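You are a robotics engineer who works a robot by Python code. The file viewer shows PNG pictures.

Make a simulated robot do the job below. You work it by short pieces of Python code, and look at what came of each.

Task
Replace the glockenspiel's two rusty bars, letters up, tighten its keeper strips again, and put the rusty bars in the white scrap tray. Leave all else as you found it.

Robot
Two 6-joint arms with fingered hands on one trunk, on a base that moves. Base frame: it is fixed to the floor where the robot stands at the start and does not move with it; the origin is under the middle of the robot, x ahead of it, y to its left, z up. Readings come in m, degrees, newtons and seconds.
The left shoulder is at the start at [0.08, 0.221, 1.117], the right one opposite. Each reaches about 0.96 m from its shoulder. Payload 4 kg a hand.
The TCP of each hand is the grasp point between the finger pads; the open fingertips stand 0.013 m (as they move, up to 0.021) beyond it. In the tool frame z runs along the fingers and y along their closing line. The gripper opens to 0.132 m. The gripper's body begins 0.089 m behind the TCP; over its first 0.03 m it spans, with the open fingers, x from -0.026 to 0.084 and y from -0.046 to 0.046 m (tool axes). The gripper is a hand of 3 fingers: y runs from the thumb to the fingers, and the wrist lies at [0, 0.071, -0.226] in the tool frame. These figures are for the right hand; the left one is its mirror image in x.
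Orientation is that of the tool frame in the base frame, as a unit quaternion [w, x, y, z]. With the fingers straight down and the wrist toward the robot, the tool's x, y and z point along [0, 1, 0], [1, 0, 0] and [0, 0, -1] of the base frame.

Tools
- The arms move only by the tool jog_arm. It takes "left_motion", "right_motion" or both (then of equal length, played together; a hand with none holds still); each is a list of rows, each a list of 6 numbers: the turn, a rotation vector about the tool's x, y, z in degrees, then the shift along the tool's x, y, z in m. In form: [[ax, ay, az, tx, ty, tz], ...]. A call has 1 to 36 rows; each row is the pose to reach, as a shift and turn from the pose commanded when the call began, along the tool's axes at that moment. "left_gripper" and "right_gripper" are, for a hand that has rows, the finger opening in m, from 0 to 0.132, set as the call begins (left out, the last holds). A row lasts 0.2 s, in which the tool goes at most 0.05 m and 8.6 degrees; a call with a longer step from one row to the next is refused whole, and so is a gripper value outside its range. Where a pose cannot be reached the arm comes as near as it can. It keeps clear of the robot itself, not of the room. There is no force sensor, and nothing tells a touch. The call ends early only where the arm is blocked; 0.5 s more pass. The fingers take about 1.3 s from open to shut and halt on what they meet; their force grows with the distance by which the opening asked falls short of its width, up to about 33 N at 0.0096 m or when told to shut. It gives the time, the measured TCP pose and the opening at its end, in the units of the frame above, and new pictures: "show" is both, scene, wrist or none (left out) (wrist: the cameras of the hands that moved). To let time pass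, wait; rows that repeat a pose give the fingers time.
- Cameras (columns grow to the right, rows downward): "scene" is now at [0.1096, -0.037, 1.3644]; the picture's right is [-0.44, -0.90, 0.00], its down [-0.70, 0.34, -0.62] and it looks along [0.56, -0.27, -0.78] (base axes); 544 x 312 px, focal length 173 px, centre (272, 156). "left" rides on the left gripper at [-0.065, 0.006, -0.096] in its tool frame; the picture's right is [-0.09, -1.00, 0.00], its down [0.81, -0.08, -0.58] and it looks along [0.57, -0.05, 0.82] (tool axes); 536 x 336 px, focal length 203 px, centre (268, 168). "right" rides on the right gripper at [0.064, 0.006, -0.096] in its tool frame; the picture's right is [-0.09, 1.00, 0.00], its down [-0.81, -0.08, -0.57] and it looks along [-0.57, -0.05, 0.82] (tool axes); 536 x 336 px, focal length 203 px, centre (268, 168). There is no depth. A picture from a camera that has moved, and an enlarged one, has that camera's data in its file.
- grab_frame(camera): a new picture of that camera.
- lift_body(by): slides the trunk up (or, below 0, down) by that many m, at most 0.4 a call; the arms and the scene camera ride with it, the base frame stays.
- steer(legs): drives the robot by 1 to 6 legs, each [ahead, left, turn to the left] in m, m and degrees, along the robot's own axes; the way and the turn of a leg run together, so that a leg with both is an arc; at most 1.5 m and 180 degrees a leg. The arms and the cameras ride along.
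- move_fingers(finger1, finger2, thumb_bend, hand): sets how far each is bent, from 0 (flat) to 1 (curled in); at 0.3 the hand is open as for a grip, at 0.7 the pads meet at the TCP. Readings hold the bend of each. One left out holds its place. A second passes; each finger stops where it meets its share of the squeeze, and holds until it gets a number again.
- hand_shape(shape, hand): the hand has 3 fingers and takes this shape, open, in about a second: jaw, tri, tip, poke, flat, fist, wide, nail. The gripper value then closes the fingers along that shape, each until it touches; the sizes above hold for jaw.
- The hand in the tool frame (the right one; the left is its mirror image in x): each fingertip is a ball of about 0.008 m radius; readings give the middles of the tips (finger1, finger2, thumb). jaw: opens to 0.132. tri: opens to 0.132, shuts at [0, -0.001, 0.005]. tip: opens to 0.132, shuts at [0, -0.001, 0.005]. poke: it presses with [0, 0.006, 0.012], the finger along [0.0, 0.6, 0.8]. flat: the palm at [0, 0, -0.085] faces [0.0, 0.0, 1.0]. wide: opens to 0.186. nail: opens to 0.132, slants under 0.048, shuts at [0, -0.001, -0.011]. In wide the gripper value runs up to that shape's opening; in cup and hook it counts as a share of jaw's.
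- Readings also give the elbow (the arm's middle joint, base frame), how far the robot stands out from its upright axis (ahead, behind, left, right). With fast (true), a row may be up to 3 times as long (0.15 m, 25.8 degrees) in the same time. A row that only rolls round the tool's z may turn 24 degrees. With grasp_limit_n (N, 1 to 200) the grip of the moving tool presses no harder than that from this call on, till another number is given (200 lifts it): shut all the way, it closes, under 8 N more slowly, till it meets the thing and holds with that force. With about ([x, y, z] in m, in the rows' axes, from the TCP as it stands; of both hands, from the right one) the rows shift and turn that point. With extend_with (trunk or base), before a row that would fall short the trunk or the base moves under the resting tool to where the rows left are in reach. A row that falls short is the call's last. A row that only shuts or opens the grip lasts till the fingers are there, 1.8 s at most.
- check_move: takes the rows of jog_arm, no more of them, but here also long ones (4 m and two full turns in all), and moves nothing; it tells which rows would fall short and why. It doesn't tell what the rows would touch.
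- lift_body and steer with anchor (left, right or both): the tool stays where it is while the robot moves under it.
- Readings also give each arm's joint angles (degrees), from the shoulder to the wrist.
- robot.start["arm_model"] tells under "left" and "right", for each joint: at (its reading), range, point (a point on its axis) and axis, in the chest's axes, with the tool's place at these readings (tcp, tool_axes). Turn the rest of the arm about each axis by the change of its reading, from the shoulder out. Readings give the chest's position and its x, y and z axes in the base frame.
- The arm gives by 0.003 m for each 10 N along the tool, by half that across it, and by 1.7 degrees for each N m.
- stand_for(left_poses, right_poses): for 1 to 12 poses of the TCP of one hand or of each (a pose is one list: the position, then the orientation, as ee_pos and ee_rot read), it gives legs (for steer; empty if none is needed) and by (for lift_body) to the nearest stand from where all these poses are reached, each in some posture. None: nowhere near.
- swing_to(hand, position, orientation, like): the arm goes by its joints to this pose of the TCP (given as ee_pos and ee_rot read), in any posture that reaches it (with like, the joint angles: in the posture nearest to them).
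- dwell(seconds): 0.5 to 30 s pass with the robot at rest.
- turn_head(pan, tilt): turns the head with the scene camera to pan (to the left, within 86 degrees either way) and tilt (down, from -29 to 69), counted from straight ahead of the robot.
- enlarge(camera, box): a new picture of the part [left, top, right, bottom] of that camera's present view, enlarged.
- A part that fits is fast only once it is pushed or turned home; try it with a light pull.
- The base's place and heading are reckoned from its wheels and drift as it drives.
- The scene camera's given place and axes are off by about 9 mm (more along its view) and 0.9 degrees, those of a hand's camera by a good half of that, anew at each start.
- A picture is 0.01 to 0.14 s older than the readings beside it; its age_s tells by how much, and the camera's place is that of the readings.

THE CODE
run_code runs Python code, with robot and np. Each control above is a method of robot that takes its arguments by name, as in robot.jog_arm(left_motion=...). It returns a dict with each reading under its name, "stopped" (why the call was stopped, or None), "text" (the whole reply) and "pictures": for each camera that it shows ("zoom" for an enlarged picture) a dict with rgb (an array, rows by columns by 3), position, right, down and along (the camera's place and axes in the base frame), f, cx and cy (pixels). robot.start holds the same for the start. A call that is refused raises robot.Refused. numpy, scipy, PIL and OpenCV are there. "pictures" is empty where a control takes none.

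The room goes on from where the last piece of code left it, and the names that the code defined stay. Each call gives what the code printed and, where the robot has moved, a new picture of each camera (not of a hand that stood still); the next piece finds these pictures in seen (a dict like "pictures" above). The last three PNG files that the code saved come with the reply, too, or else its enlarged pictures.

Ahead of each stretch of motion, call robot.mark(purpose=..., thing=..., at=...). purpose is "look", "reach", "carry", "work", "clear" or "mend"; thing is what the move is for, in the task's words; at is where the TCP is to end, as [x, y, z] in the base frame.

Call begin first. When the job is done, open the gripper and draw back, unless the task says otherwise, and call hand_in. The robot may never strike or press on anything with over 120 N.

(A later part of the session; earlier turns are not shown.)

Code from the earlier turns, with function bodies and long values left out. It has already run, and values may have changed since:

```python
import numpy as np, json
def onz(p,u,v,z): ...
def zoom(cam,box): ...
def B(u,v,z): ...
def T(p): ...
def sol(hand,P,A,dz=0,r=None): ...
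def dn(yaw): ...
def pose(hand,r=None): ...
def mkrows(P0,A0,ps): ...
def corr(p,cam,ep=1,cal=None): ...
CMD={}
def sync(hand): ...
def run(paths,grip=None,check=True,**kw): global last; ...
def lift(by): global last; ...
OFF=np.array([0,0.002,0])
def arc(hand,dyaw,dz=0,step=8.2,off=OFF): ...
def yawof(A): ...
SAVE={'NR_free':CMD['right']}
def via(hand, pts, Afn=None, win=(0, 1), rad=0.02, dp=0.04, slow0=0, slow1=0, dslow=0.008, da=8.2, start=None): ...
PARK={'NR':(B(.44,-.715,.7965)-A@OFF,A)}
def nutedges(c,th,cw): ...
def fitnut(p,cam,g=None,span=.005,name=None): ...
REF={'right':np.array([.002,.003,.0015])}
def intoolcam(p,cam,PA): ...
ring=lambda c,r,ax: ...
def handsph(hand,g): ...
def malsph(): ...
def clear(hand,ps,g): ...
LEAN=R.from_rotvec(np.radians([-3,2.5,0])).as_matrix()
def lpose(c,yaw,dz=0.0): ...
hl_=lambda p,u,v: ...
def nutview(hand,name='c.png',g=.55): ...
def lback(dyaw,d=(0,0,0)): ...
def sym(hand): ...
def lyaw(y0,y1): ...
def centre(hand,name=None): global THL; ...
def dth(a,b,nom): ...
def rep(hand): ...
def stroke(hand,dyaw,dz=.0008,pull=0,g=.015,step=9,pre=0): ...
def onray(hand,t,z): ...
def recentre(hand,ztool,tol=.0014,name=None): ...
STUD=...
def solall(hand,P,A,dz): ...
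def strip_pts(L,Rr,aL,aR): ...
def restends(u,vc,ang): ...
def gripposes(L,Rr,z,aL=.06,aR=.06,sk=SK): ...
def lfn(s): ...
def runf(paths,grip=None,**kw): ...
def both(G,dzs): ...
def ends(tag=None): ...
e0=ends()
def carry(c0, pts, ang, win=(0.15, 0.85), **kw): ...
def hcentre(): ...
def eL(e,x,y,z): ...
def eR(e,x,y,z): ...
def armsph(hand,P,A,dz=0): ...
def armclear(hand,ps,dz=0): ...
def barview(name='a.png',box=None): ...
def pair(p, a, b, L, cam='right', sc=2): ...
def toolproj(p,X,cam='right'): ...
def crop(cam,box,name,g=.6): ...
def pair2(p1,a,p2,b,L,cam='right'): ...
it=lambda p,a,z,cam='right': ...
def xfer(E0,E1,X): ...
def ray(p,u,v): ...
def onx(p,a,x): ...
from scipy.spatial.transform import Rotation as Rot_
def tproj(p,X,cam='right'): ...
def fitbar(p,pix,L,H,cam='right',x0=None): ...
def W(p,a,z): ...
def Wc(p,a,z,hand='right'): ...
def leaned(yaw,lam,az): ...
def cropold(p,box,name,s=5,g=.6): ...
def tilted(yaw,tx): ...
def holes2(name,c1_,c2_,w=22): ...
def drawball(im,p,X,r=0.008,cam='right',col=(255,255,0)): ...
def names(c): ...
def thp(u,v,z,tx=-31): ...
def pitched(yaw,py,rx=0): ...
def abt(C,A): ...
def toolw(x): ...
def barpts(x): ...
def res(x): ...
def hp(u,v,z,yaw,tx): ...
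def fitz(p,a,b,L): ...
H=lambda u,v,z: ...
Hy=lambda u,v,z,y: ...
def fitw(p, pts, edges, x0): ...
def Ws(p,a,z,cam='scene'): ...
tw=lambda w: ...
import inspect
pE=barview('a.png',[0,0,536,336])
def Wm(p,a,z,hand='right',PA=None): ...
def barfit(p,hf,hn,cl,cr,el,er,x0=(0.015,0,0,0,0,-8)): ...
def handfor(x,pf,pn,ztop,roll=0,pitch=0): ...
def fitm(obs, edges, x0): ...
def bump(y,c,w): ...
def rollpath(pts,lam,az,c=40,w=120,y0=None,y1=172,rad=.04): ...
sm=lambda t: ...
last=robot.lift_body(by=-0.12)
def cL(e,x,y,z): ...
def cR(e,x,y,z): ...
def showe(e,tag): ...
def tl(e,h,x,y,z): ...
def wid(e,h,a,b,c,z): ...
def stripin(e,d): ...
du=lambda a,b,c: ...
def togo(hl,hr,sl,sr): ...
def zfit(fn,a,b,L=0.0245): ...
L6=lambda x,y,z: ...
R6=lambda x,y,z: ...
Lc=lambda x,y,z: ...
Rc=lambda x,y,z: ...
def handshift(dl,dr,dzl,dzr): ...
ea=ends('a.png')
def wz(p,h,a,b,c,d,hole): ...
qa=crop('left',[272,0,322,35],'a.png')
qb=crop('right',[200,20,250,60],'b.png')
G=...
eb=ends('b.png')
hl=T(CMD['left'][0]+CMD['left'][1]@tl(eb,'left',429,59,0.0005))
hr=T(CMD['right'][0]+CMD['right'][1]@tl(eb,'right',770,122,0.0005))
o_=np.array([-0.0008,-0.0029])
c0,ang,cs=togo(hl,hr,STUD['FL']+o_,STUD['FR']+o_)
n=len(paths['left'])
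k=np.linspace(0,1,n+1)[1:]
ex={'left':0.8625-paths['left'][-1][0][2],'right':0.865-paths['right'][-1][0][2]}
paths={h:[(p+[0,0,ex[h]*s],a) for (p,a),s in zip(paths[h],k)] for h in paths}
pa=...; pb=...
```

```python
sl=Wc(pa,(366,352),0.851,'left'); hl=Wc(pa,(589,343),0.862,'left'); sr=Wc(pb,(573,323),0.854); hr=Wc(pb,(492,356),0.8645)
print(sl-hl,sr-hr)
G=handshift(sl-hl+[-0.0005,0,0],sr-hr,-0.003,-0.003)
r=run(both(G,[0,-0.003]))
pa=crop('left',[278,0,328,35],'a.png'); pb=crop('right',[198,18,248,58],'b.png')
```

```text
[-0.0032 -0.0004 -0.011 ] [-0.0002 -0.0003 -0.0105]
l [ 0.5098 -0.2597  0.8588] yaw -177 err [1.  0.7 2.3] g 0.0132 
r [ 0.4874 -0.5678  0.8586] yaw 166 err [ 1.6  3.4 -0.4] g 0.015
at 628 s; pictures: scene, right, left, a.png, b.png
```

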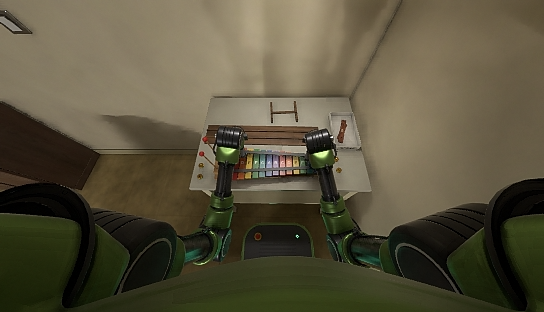

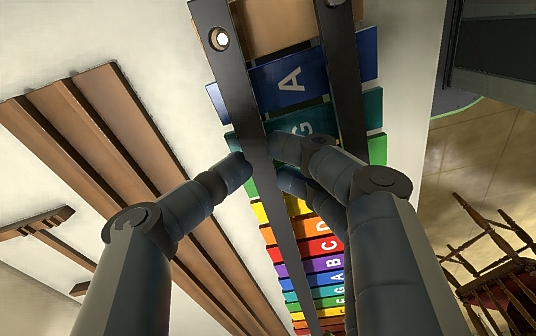

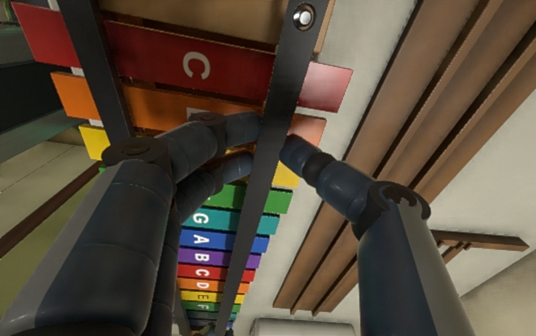

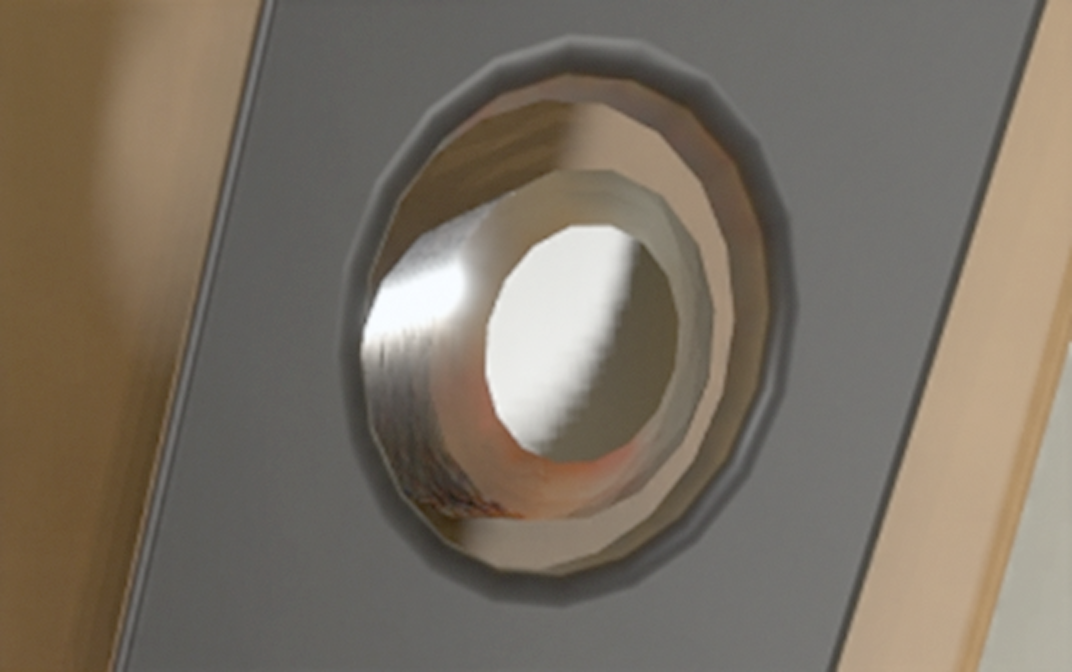

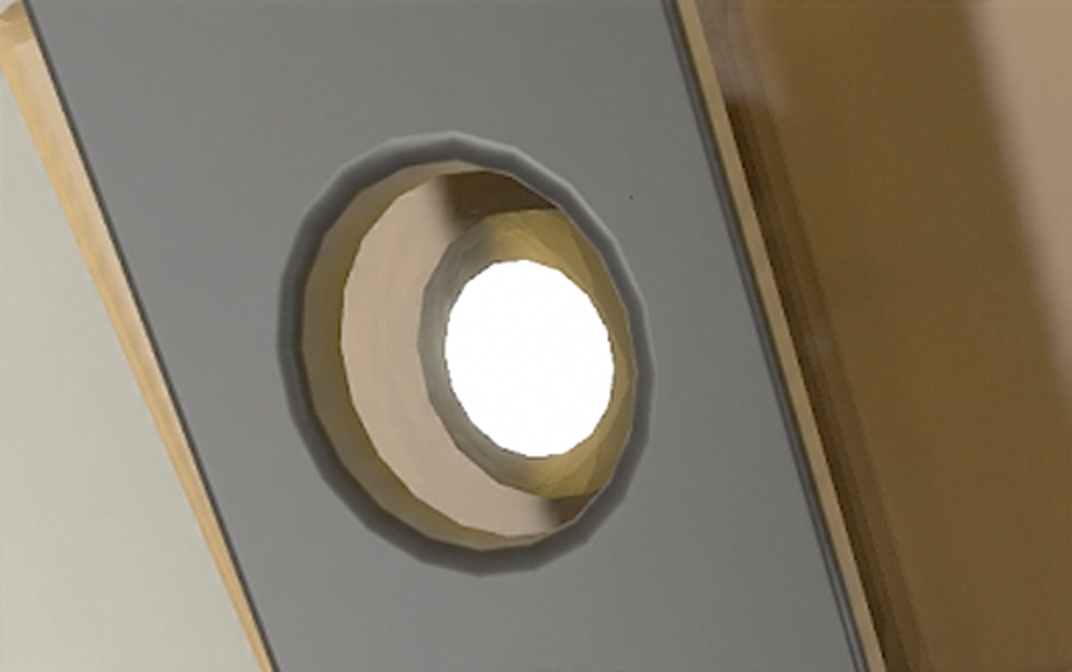

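```python
G={'left':(CMD['left'][0]+du(0.0006,0,-0.0128),CMD['left'][1]),'right':(CMD['right'][0]+du(-0.0005,0,-0.0125),CMD['right'][1])}
r=run(both(G,[0.008,0.004,0.0]))
ed=ends('a.png')
ok=all(abs(pose(h)[0][2]-CMD[h][0][2]-e_)<0.0025 for h,e_ in (('left',0.003),('right',-0.0005)))
if ok:
    robot.mark(purpose='clear',thing='far keeper strip',at=(G['right'][0]+[0,0,0.04]).tolist())
    r=run(both(G,[0.0]),{'left':0.028,'right':0.028})
    ee=ends('b.png')
GFnew=G
showe(e0,'c.png')
```

```text
l [ 0.5099 -0.26    0.8461] yaw -177 err [0.5 0.4 2.4] g 0.0131 
r [ 0.4862 -0.5683  0.8459] yaw 166 err [ 0.8  2.9 -0.6] g 0.015 
l [ 0.5097 -0.2599  0.8465] yaw -177 err [0.3 0.5 2.8] g 0.0297 
r [ 0.4874 -0.5689  0.8464] yaw 166 err [ 2.1  2.3 -0.1] g 0.028
at 631 s; pictures: scene, right, left, a.png, b.png, c.png
```

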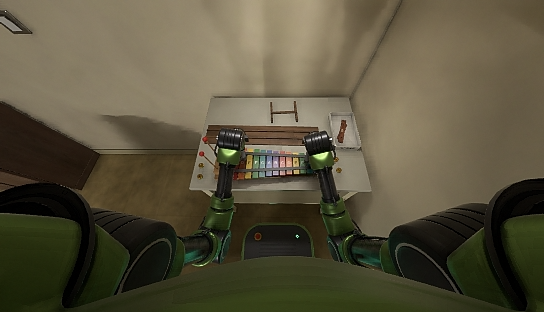

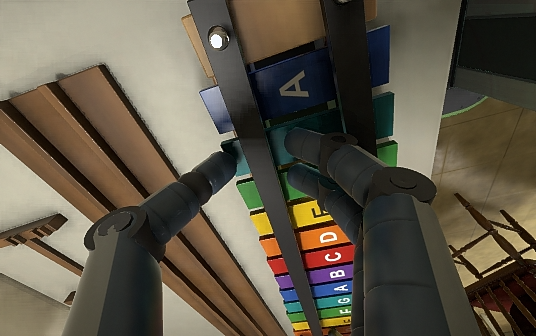

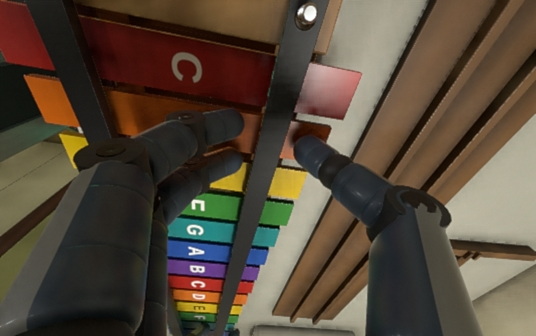

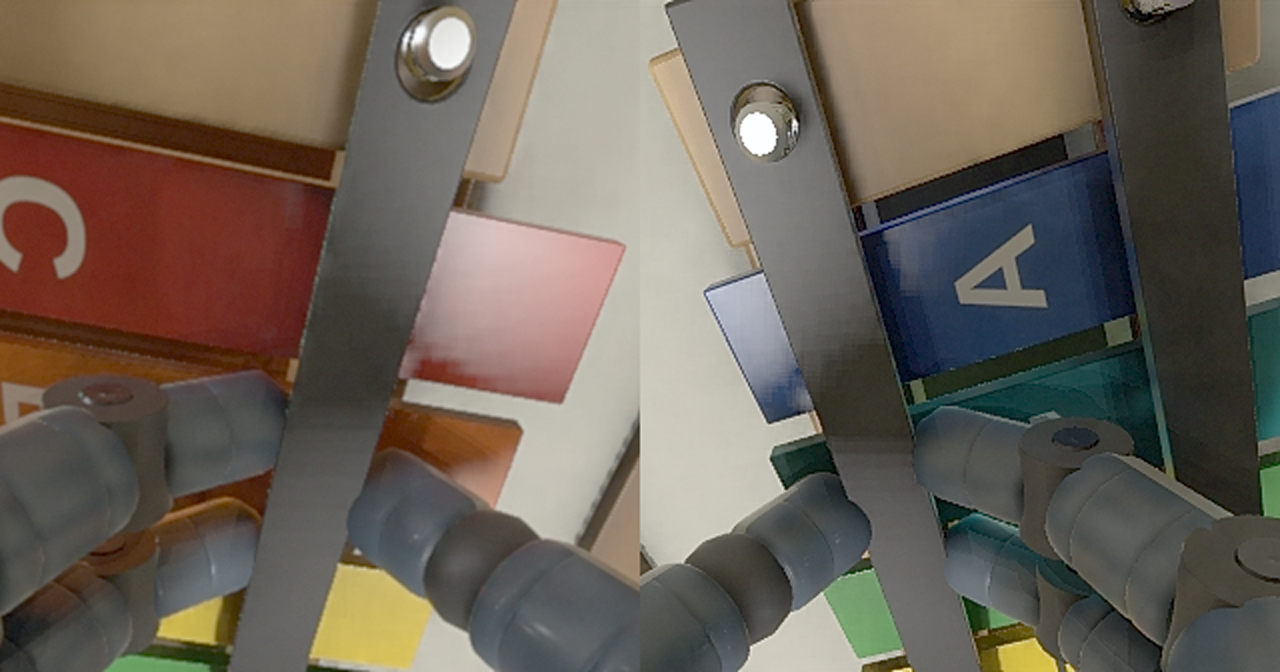

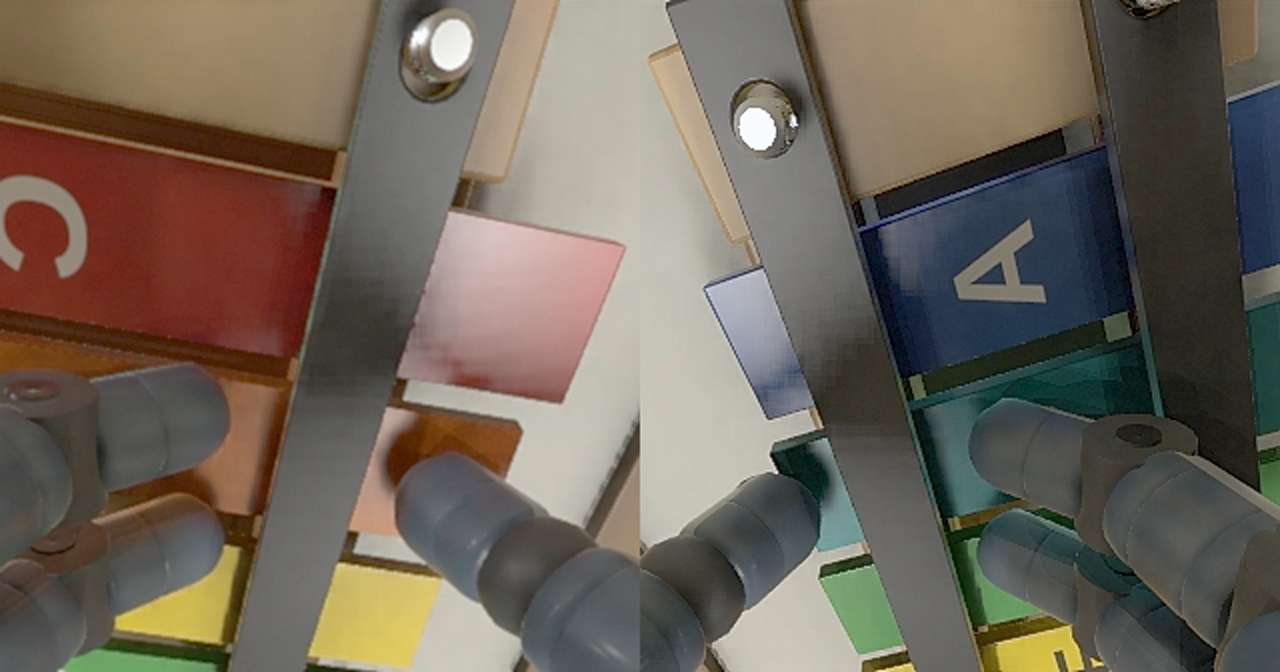

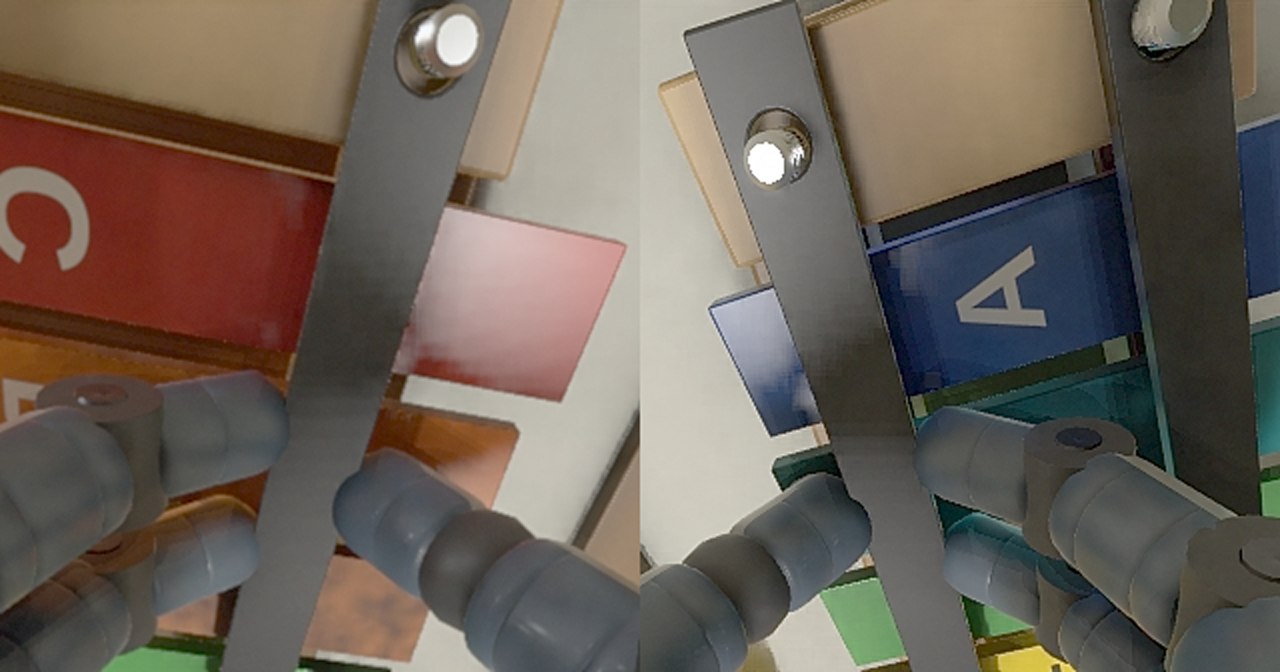

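```python
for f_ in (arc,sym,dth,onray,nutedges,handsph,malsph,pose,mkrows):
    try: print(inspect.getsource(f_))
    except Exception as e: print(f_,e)
print(OFF,REF,np.degrees(Rot_.from_matrix(LEAN).as_rotvec()))
for k,v in PARK.items(): print('PARK',k,T(v[0]),round(yawof(v[1]),1))
for k,v in SAVE.items():
    try: print('SAVE',k,T(v[0]),round(yawof(v[1]),1),'axis',T(v[0]+v[1]@OFF))
    except Exception as e: print(k,v)
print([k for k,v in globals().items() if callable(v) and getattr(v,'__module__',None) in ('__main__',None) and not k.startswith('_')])
print('studs now (CMD frames):',cL(ee,452,44,0.851),cR(ee,757,130,0.854))
```

```text
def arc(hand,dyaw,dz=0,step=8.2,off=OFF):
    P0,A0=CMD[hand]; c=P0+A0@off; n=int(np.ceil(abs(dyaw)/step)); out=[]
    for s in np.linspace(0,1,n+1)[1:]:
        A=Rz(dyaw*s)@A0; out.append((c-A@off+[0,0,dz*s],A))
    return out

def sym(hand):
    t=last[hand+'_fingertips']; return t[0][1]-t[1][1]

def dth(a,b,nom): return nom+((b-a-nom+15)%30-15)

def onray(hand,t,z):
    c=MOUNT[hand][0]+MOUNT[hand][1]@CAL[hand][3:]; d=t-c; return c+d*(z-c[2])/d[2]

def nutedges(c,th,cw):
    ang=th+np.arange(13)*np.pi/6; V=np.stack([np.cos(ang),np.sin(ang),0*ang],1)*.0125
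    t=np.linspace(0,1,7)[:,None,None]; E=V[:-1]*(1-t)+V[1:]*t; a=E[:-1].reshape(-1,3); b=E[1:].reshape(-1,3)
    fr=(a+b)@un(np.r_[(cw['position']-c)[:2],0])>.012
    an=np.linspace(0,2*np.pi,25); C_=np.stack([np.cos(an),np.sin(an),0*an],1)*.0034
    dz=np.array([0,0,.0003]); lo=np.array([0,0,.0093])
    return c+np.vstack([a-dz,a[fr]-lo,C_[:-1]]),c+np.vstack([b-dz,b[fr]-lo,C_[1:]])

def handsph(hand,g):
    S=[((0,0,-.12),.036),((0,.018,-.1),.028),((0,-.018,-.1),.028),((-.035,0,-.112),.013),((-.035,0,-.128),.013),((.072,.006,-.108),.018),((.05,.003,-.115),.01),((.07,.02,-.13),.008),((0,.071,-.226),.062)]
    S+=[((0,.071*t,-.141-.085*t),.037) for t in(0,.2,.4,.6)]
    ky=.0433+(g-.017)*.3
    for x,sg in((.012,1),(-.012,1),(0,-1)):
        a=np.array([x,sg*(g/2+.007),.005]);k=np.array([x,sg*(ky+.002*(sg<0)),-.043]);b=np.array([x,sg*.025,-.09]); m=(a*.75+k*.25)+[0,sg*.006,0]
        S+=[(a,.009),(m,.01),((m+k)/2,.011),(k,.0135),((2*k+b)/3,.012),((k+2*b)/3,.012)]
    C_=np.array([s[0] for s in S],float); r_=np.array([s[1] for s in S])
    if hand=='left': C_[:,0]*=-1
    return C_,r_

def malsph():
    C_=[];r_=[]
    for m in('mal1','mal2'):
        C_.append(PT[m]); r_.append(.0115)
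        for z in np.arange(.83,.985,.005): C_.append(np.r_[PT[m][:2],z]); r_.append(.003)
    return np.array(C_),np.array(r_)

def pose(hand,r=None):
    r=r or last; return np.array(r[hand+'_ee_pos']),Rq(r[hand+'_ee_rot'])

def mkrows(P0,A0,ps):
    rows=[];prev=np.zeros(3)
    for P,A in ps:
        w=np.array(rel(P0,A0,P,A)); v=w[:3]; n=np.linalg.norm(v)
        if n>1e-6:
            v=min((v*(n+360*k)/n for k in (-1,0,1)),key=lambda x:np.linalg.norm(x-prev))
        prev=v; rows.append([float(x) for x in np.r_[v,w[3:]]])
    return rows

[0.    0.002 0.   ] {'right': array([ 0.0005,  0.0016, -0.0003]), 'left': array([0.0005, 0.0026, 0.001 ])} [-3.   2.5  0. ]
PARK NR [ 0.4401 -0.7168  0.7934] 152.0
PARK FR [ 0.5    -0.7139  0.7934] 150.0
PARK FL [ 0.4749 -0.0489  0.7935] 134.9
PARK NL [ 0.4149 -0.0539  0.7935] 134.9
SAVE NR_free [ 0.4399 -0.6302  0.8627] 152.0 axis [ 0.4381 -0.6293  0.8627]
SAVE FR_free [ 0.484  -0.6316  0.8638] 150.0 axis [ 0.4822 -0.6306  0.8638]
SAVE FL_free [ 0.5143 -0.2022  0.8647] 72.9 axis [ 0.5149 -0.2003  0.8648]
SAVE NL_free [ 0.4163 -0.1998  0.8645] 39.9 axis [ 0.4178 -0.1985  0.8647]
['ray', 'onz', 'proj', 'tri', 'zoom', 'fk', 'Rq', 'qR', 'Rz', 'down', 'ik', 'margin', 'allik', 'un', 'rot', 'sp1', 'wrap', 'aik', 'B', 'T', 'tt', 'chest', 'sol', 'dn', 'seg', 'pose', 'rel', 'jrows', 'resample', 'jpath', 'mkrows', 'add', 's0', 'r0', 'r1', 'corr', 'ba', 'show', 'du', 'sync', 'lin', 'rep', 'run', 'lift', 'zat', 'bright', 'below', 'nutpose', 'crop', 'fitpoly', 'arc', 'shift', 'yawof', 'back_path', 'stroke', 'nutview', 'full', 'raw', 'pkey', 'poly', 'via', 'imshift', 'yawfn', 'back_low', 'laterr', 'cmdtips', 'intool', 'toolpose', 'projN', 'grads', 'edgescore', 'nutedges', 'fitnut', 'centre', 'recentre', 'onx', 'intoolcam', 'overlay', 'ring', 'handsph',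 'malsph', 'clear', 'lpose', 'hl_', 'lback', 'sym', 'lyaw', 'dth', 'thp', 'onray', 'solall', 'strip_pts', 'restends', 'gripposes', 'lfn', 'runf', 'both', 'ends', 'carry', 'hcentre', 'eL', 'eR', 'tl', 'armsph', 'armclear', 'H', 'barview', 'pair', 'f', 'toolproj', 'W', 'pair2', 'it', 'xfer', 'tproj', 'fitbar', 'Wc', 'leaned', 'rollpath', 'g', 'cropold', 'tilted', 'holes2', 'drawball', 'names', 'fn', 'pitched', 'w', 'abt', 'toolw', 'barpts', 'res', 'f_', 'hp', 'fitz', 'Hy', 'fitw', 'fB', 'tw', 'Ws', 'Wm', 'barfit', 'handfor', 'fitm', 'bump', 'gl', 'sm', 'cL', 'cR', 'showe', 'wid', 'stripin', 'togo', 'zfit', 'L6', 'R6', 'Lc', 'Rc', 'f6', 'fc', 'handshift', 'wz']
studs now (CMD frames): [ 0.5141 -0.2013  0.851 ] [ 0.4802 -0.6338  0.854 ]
at 631 s; pictures: none, as the robot has not moved
```

```python
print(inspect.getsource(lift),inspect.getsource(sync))
G={h:CMD[h] for h in CMD}
paths={'right':via('right',[G['right'][0]+[0,0,0.045]],None,slow0=.004,dslow=.012),
       'left':via('left',[G['left'][0]+[0,0,0.045],G['left'][0]+du(0.03,-0.02,0.045)],None,slow0=.004,dslow=.012)}
r=run(paths)
robot.mark(purpose='reach',thing='thumb nut of the far keeper strip, right end',at=PARK['FR'][0].tolist())
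last=robot.lift_body(by=0.27,anchor='both'); print(last['stopped'],last['chest position'],last['trunk travel left (down, up)'])
for h in CMD: rep(h)
```

```text
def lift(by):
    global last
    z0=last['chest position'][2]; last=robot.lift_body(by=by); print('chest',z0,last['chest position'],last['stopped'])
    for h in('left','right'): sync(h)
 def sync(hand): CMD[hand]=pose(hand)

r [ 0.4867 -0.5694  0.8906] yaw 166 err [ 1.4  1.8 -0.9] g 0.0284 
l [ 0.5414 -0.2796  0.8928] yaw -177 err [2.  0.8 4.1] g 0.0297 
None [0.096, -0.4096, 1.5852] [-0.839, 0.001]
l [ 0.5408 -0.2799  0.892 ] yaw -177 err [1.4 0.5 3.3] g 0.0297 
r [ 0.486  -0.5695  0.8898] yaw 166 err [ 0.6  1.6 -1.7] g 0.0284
at 637 s; pictures: scene, right, left
```

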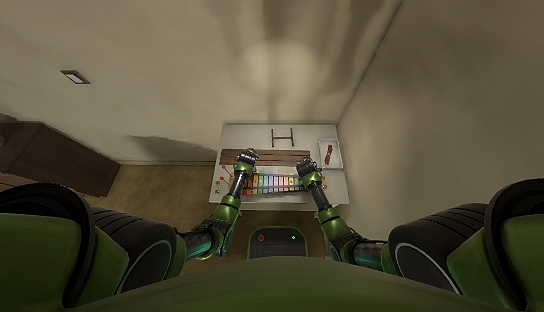

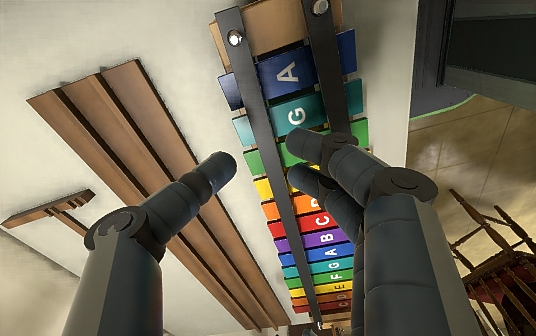

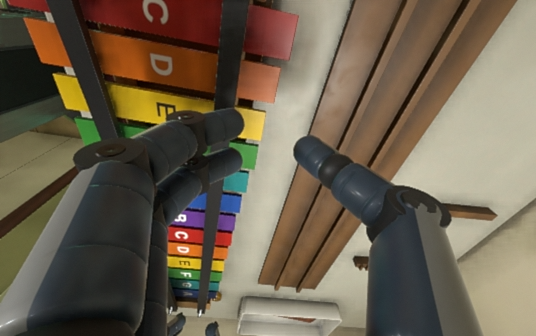

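```python
CMD['right']=(CMD['right'][0]+du(0.0014,0.0021,-0.0006),CMD['right'][1]); CMD['left']=(CMD['left'][0]+du(0.001,0.0006,0.003),CMD['left'][1])
P1,A1=PARK['FR']; P0,A0=CMD['right']
ps=via('right',[np.r_[P1[:2],P0[2]],np.r_[P1[:2],0.811]],A1,win=(0,.7),rad=.03,slow1=.004,dslow=.012)
r=run({'right':ps},{'right':0.034},grasp_limit_n=200)
def findnut(hand,ztool,name='a.png',span=.005):
    box=[212,112,318,182] if hand=='right' else [213,98,327,172]
    p=zoom(hand,box); t,X,th,sc=fitnut(p,hand,g=np.r_[REF[hand][:2],ztool],span=span,name=name)
    t2=onray(hand,t,ztool); print('nut in tool',t,'on ray',t2,'th %.1f score %.2f'%(th,sc)); return t2,t,th,sc
t2,t,th,sc=findnut('right',0.0175)
```

```text
r [ 0.5024 -0.7141  0.8133] yaw 150 err [ 2.4 -0.2  2.3] g 0.0338 
nut in tool [-0.0001  0.0064  0.0202] on ray [0.0014 0.0065 0.0175] th 3.7 score 0.09
at 638 s; pictures: scene, right, a.png
```

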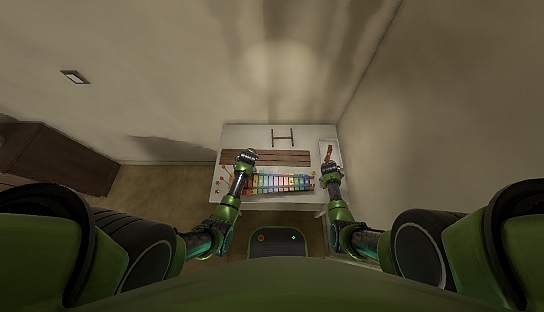

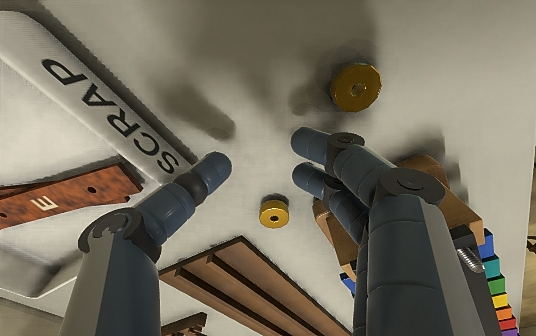

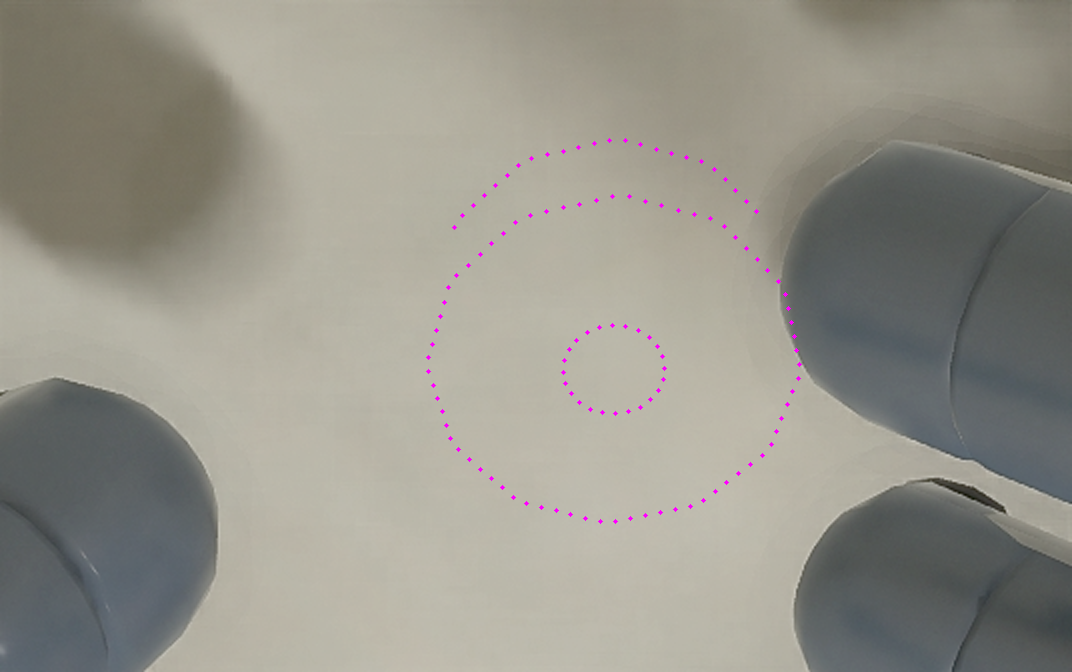

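```python
pN=barview('a.png',[0,0,536,336])
print('now',Wc(pN,(548,435),0.7935),Wc(pN,(716,180),0.7935))
print('at 580 s',T(onz(corr(pE,'right'),531,170,0.7935)),T(onz(corr(pE,'right'),526,209,0.7935)))
pS=crop('scene',[285,155,355,205],'b.png')
pb=crop('right',[240,185,320,240],'c.png')
```

```text
now [ 0.5274 -0.6616  0.7935] [ 0.437  -0.7166  0.7935]
at 580 s [ 0.5046 -0.6941  0.7935] [ 0.4474 -0.7056  0.7935]
at 638 s; pictures: a.png, b.png, c.png
```

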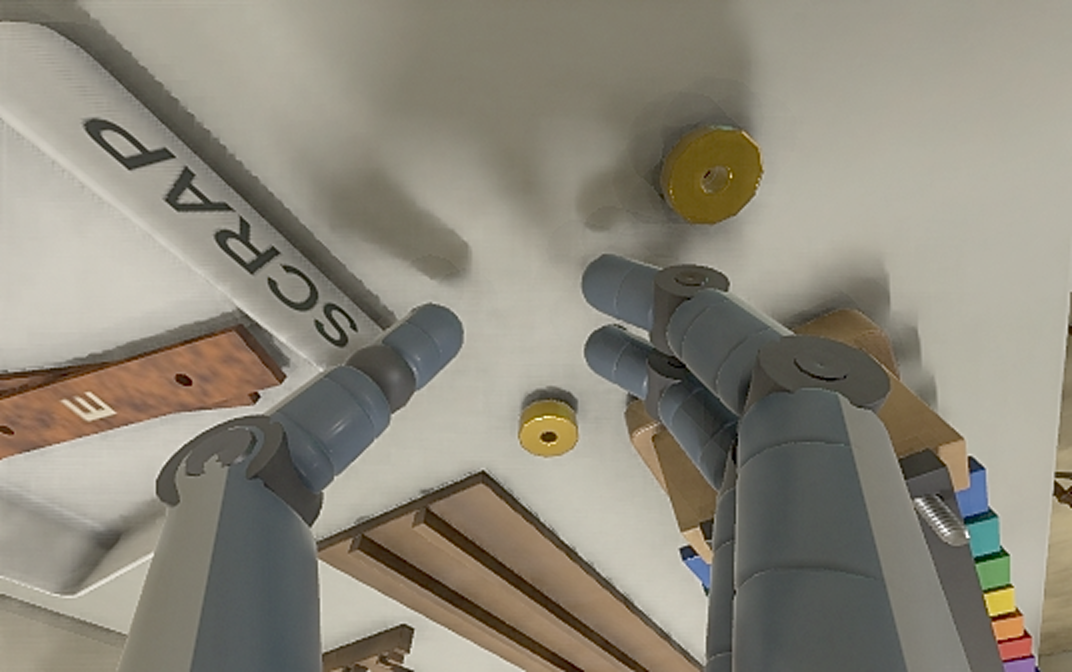

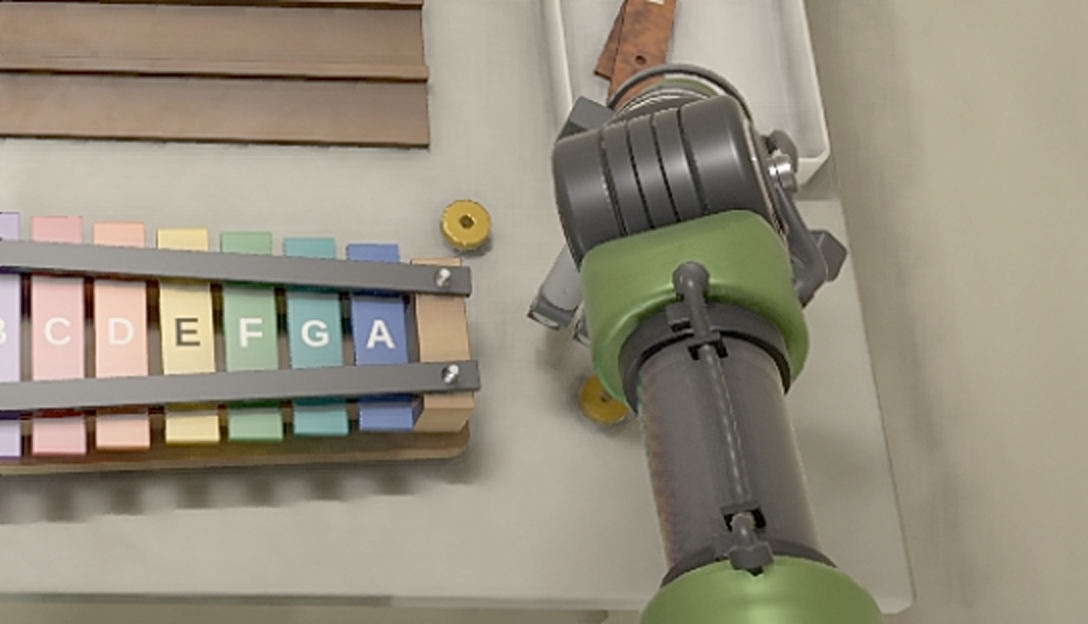

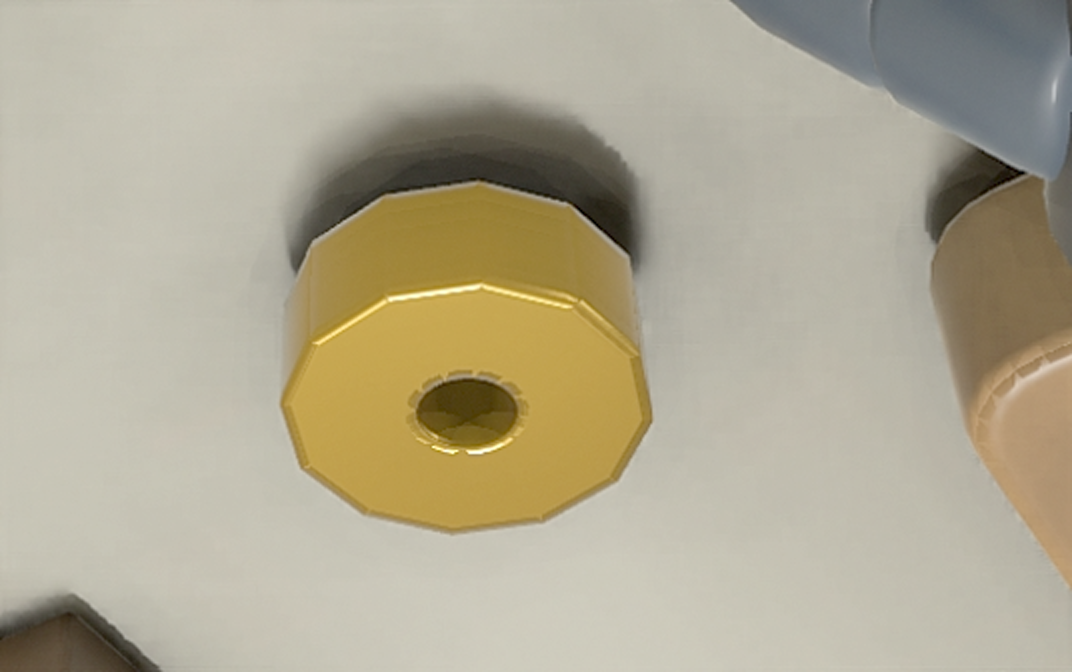

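```python
import time
p1=crop('right',[240,185,320,240],'a.png'); time.sleep(1.5); p2=crop('right',[240,185,320,240],'b.png')
print(np.abs(p1['rgb'].astype(int)-p2['rgb']).mean(),p1.get('age_s'),p2.get('age_s'))
pS=crop('scene',[205,155,355,205],'c.png')
```

```text
11.781311078535891 0.034 0.034
at 638 s; pictures: a.png, b.png, c.png
```

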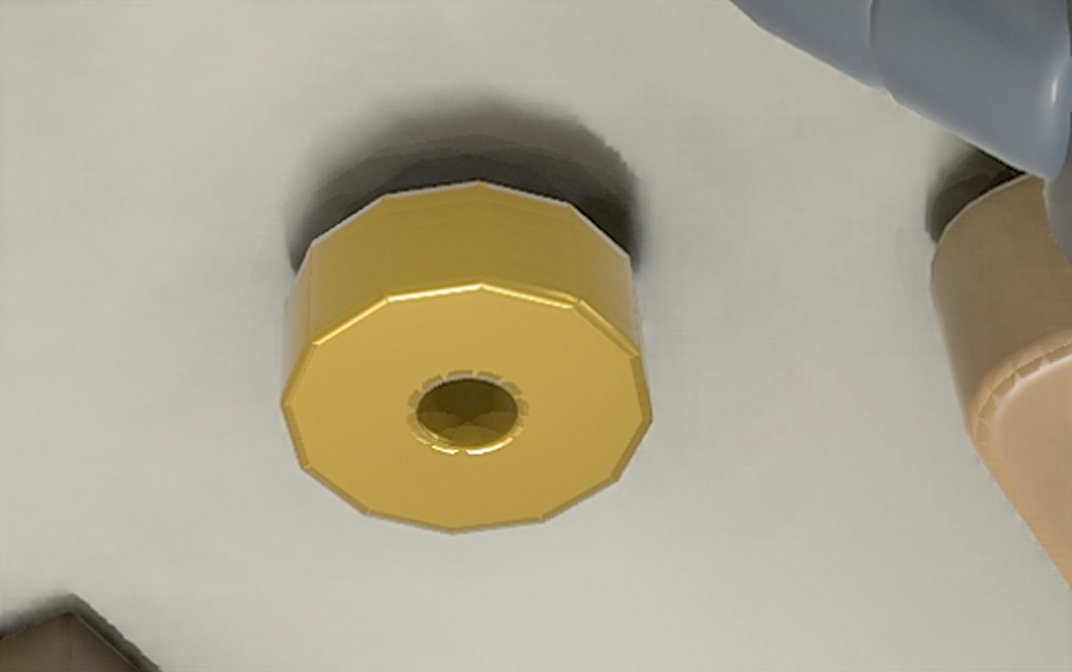

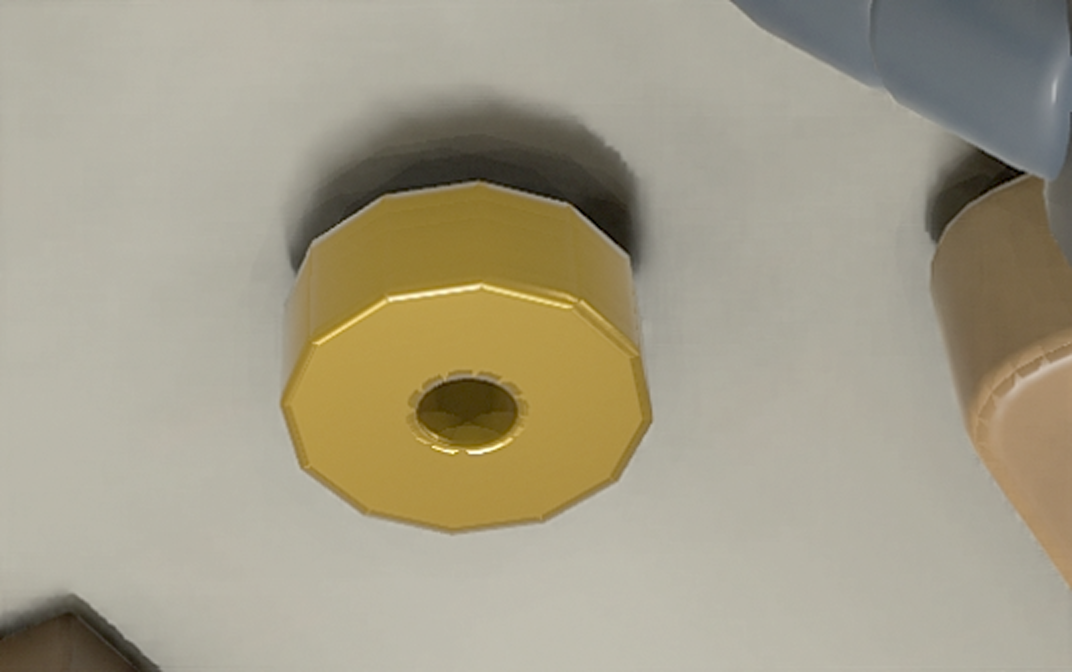

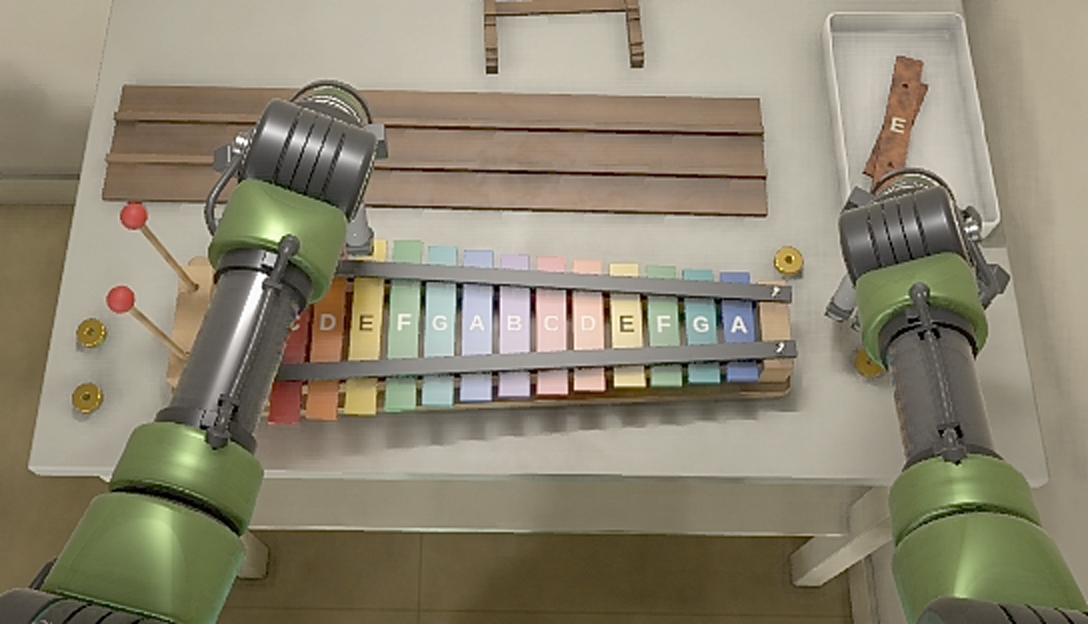

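```python
nFR=Wc(p1,(467,411),0.7935); print('nut',nFR, np.linalg.norm(Wc(p1,(282,403),0.7935)-Wc(p1,(652,419),0.7935)))
for z in (0.7805,0.7905): print('base corner',z,Wc(pN,(630,403),z),Wc(pN,(628,440),z),Wc(pN,(845,308),z))
print('rack',Wc(pN,(483,474),0.7895),'tray rim',Wc(pN,(320,365),0.813),Wc(pN,(30,25),0.813))
pS=crop('scene',[295,165,335,195],'a.png')
```

```text
nut [ 0.5279 -0.6601  0.7935] 0.024211328025859586
base corner 0.7805 [ 0.4965 -0.6458  0.7805] [ 0.5078 -0.6262  0.7805] [ 0.4131 -0.643   0.7805]
base corner 0.7905 [ 0.4936 -0.6555  0.7905] [ 0.504  -0.6374  0.7905] [ 0.4169 -0.6529  0.7905]
rack [ 0.5677 -0.6536  0.7895] tray rim [ 0.5525 -0.7414  0.813 ] [ 0.5314 -0.8209  0.813 ]
at 638 s; pictures: a.png
```

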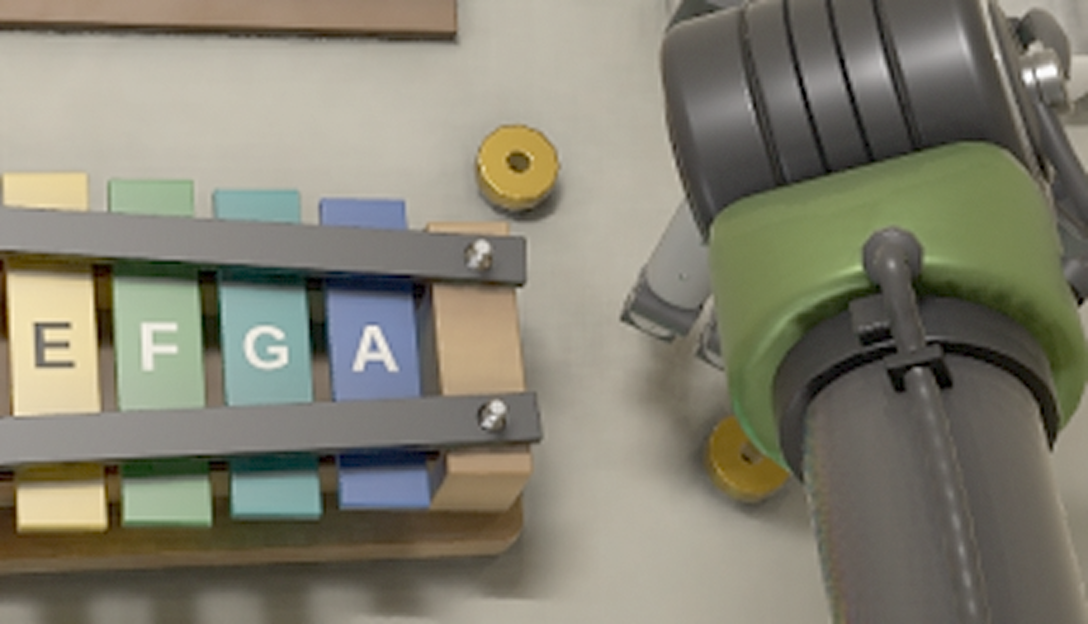

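```python
st=Ws(pS,(479,252),0.854); nn=Ws(pS,(517,163),0.7935); print(st,nn,nn-st+np.r_[STUD['FR'],0.854])
cN=np.array([0.5295,-0.657]); A1=dn(75); P1=B(cN[0],cN[1],0.811)-A1@OFF
P0,A0=CMD['right']
ps=via('right',[P0+du(0.012,0.012,0.022),P1+[0,0,0.02],P1],A1,win=(0.05,.75),rad=.015,slow1=.003,dslow=.012)
print(len(ps),[round(sol('right',*p)[0][5]) for p in ps])
robot.mark(purpose='reach',thing='thumb nut of the far keeper strip, right end',at=(P1-[0,0,0.016]).tolist())
r=run({'right':ps})
t2,t,th,sc=findnut('right',0.019)
```

```text
[ 0.4803 -0.628   0.854 ] [ 0.5311 -0.6563  0.7935] [ 0.5328 -0.6589  0.7935]
11 [-37, -43, -49, -55, -61, -66, -71, -76, -80, -81, -77]
r [ 0.529  -0.6591  0.8096] yaw 75 err [ 0.  -0.1 -1.4] g 0.0338 
nut in tool [-0.0533  0.0153  0.1063] on ray [-0.0019  0.0124  0.019 ] th 9.0 score 0.33
at 641 s; pictures: scene, right, a.png
```

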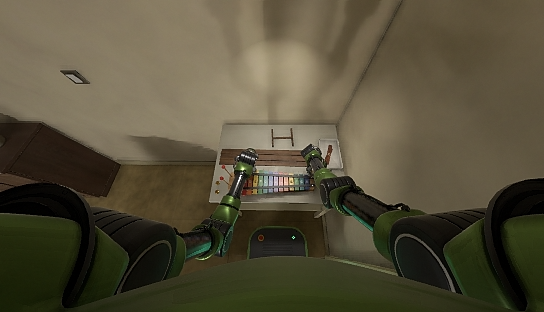

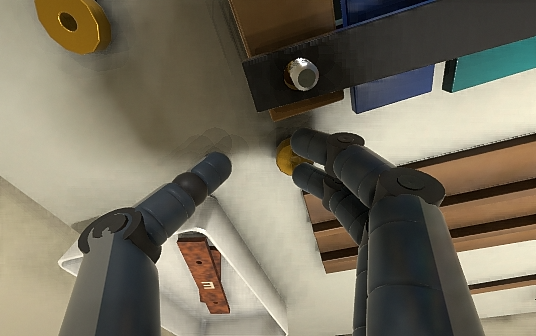

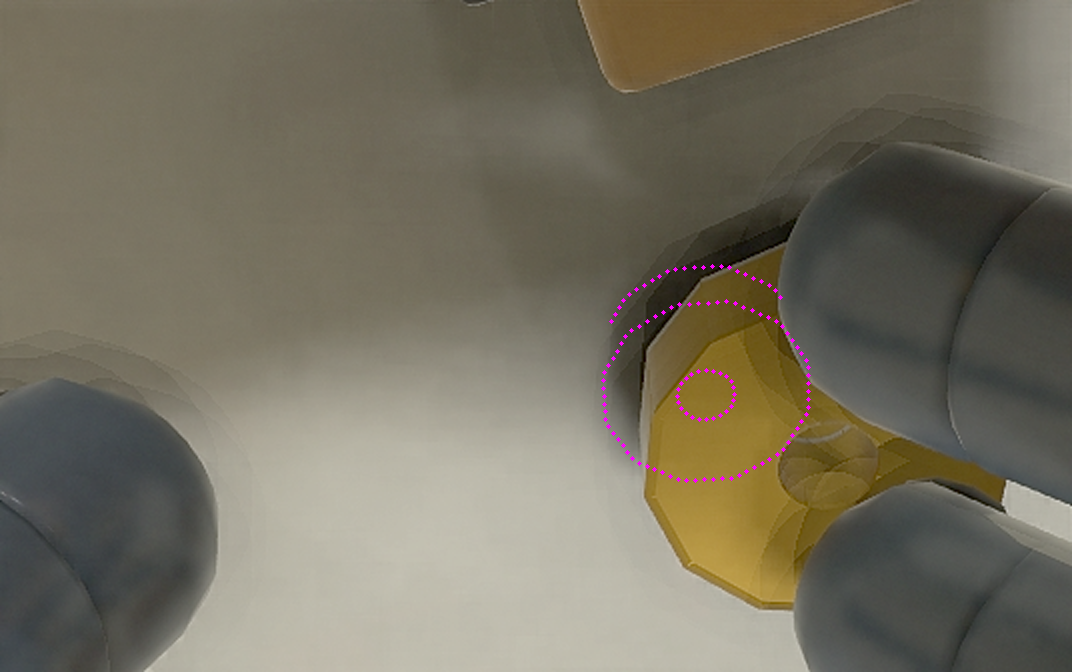

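```python
p1=crop('right',[255,120,335,195],'a.png'); t1=last['time']
last=robot.dwell(seconds=0.5); print(last['time']-t1)
p2=crop('right',[255,120,335,195],'b.png')
print(last['right_fingertips']); rep('right')
```

```text
0.5
[[0.0119, 0.0252, 0.0043], [-0.0118, 0.0254, 0.0054], [-0.0006, -0.0262, 0.0039]]
r [ 0.5295 -0.6592  0.8093] yaw 75 err [ 0.5 -0.2 -1.7] g 0.0338
at 642 s; pictures: scene, a.png, b.png
```

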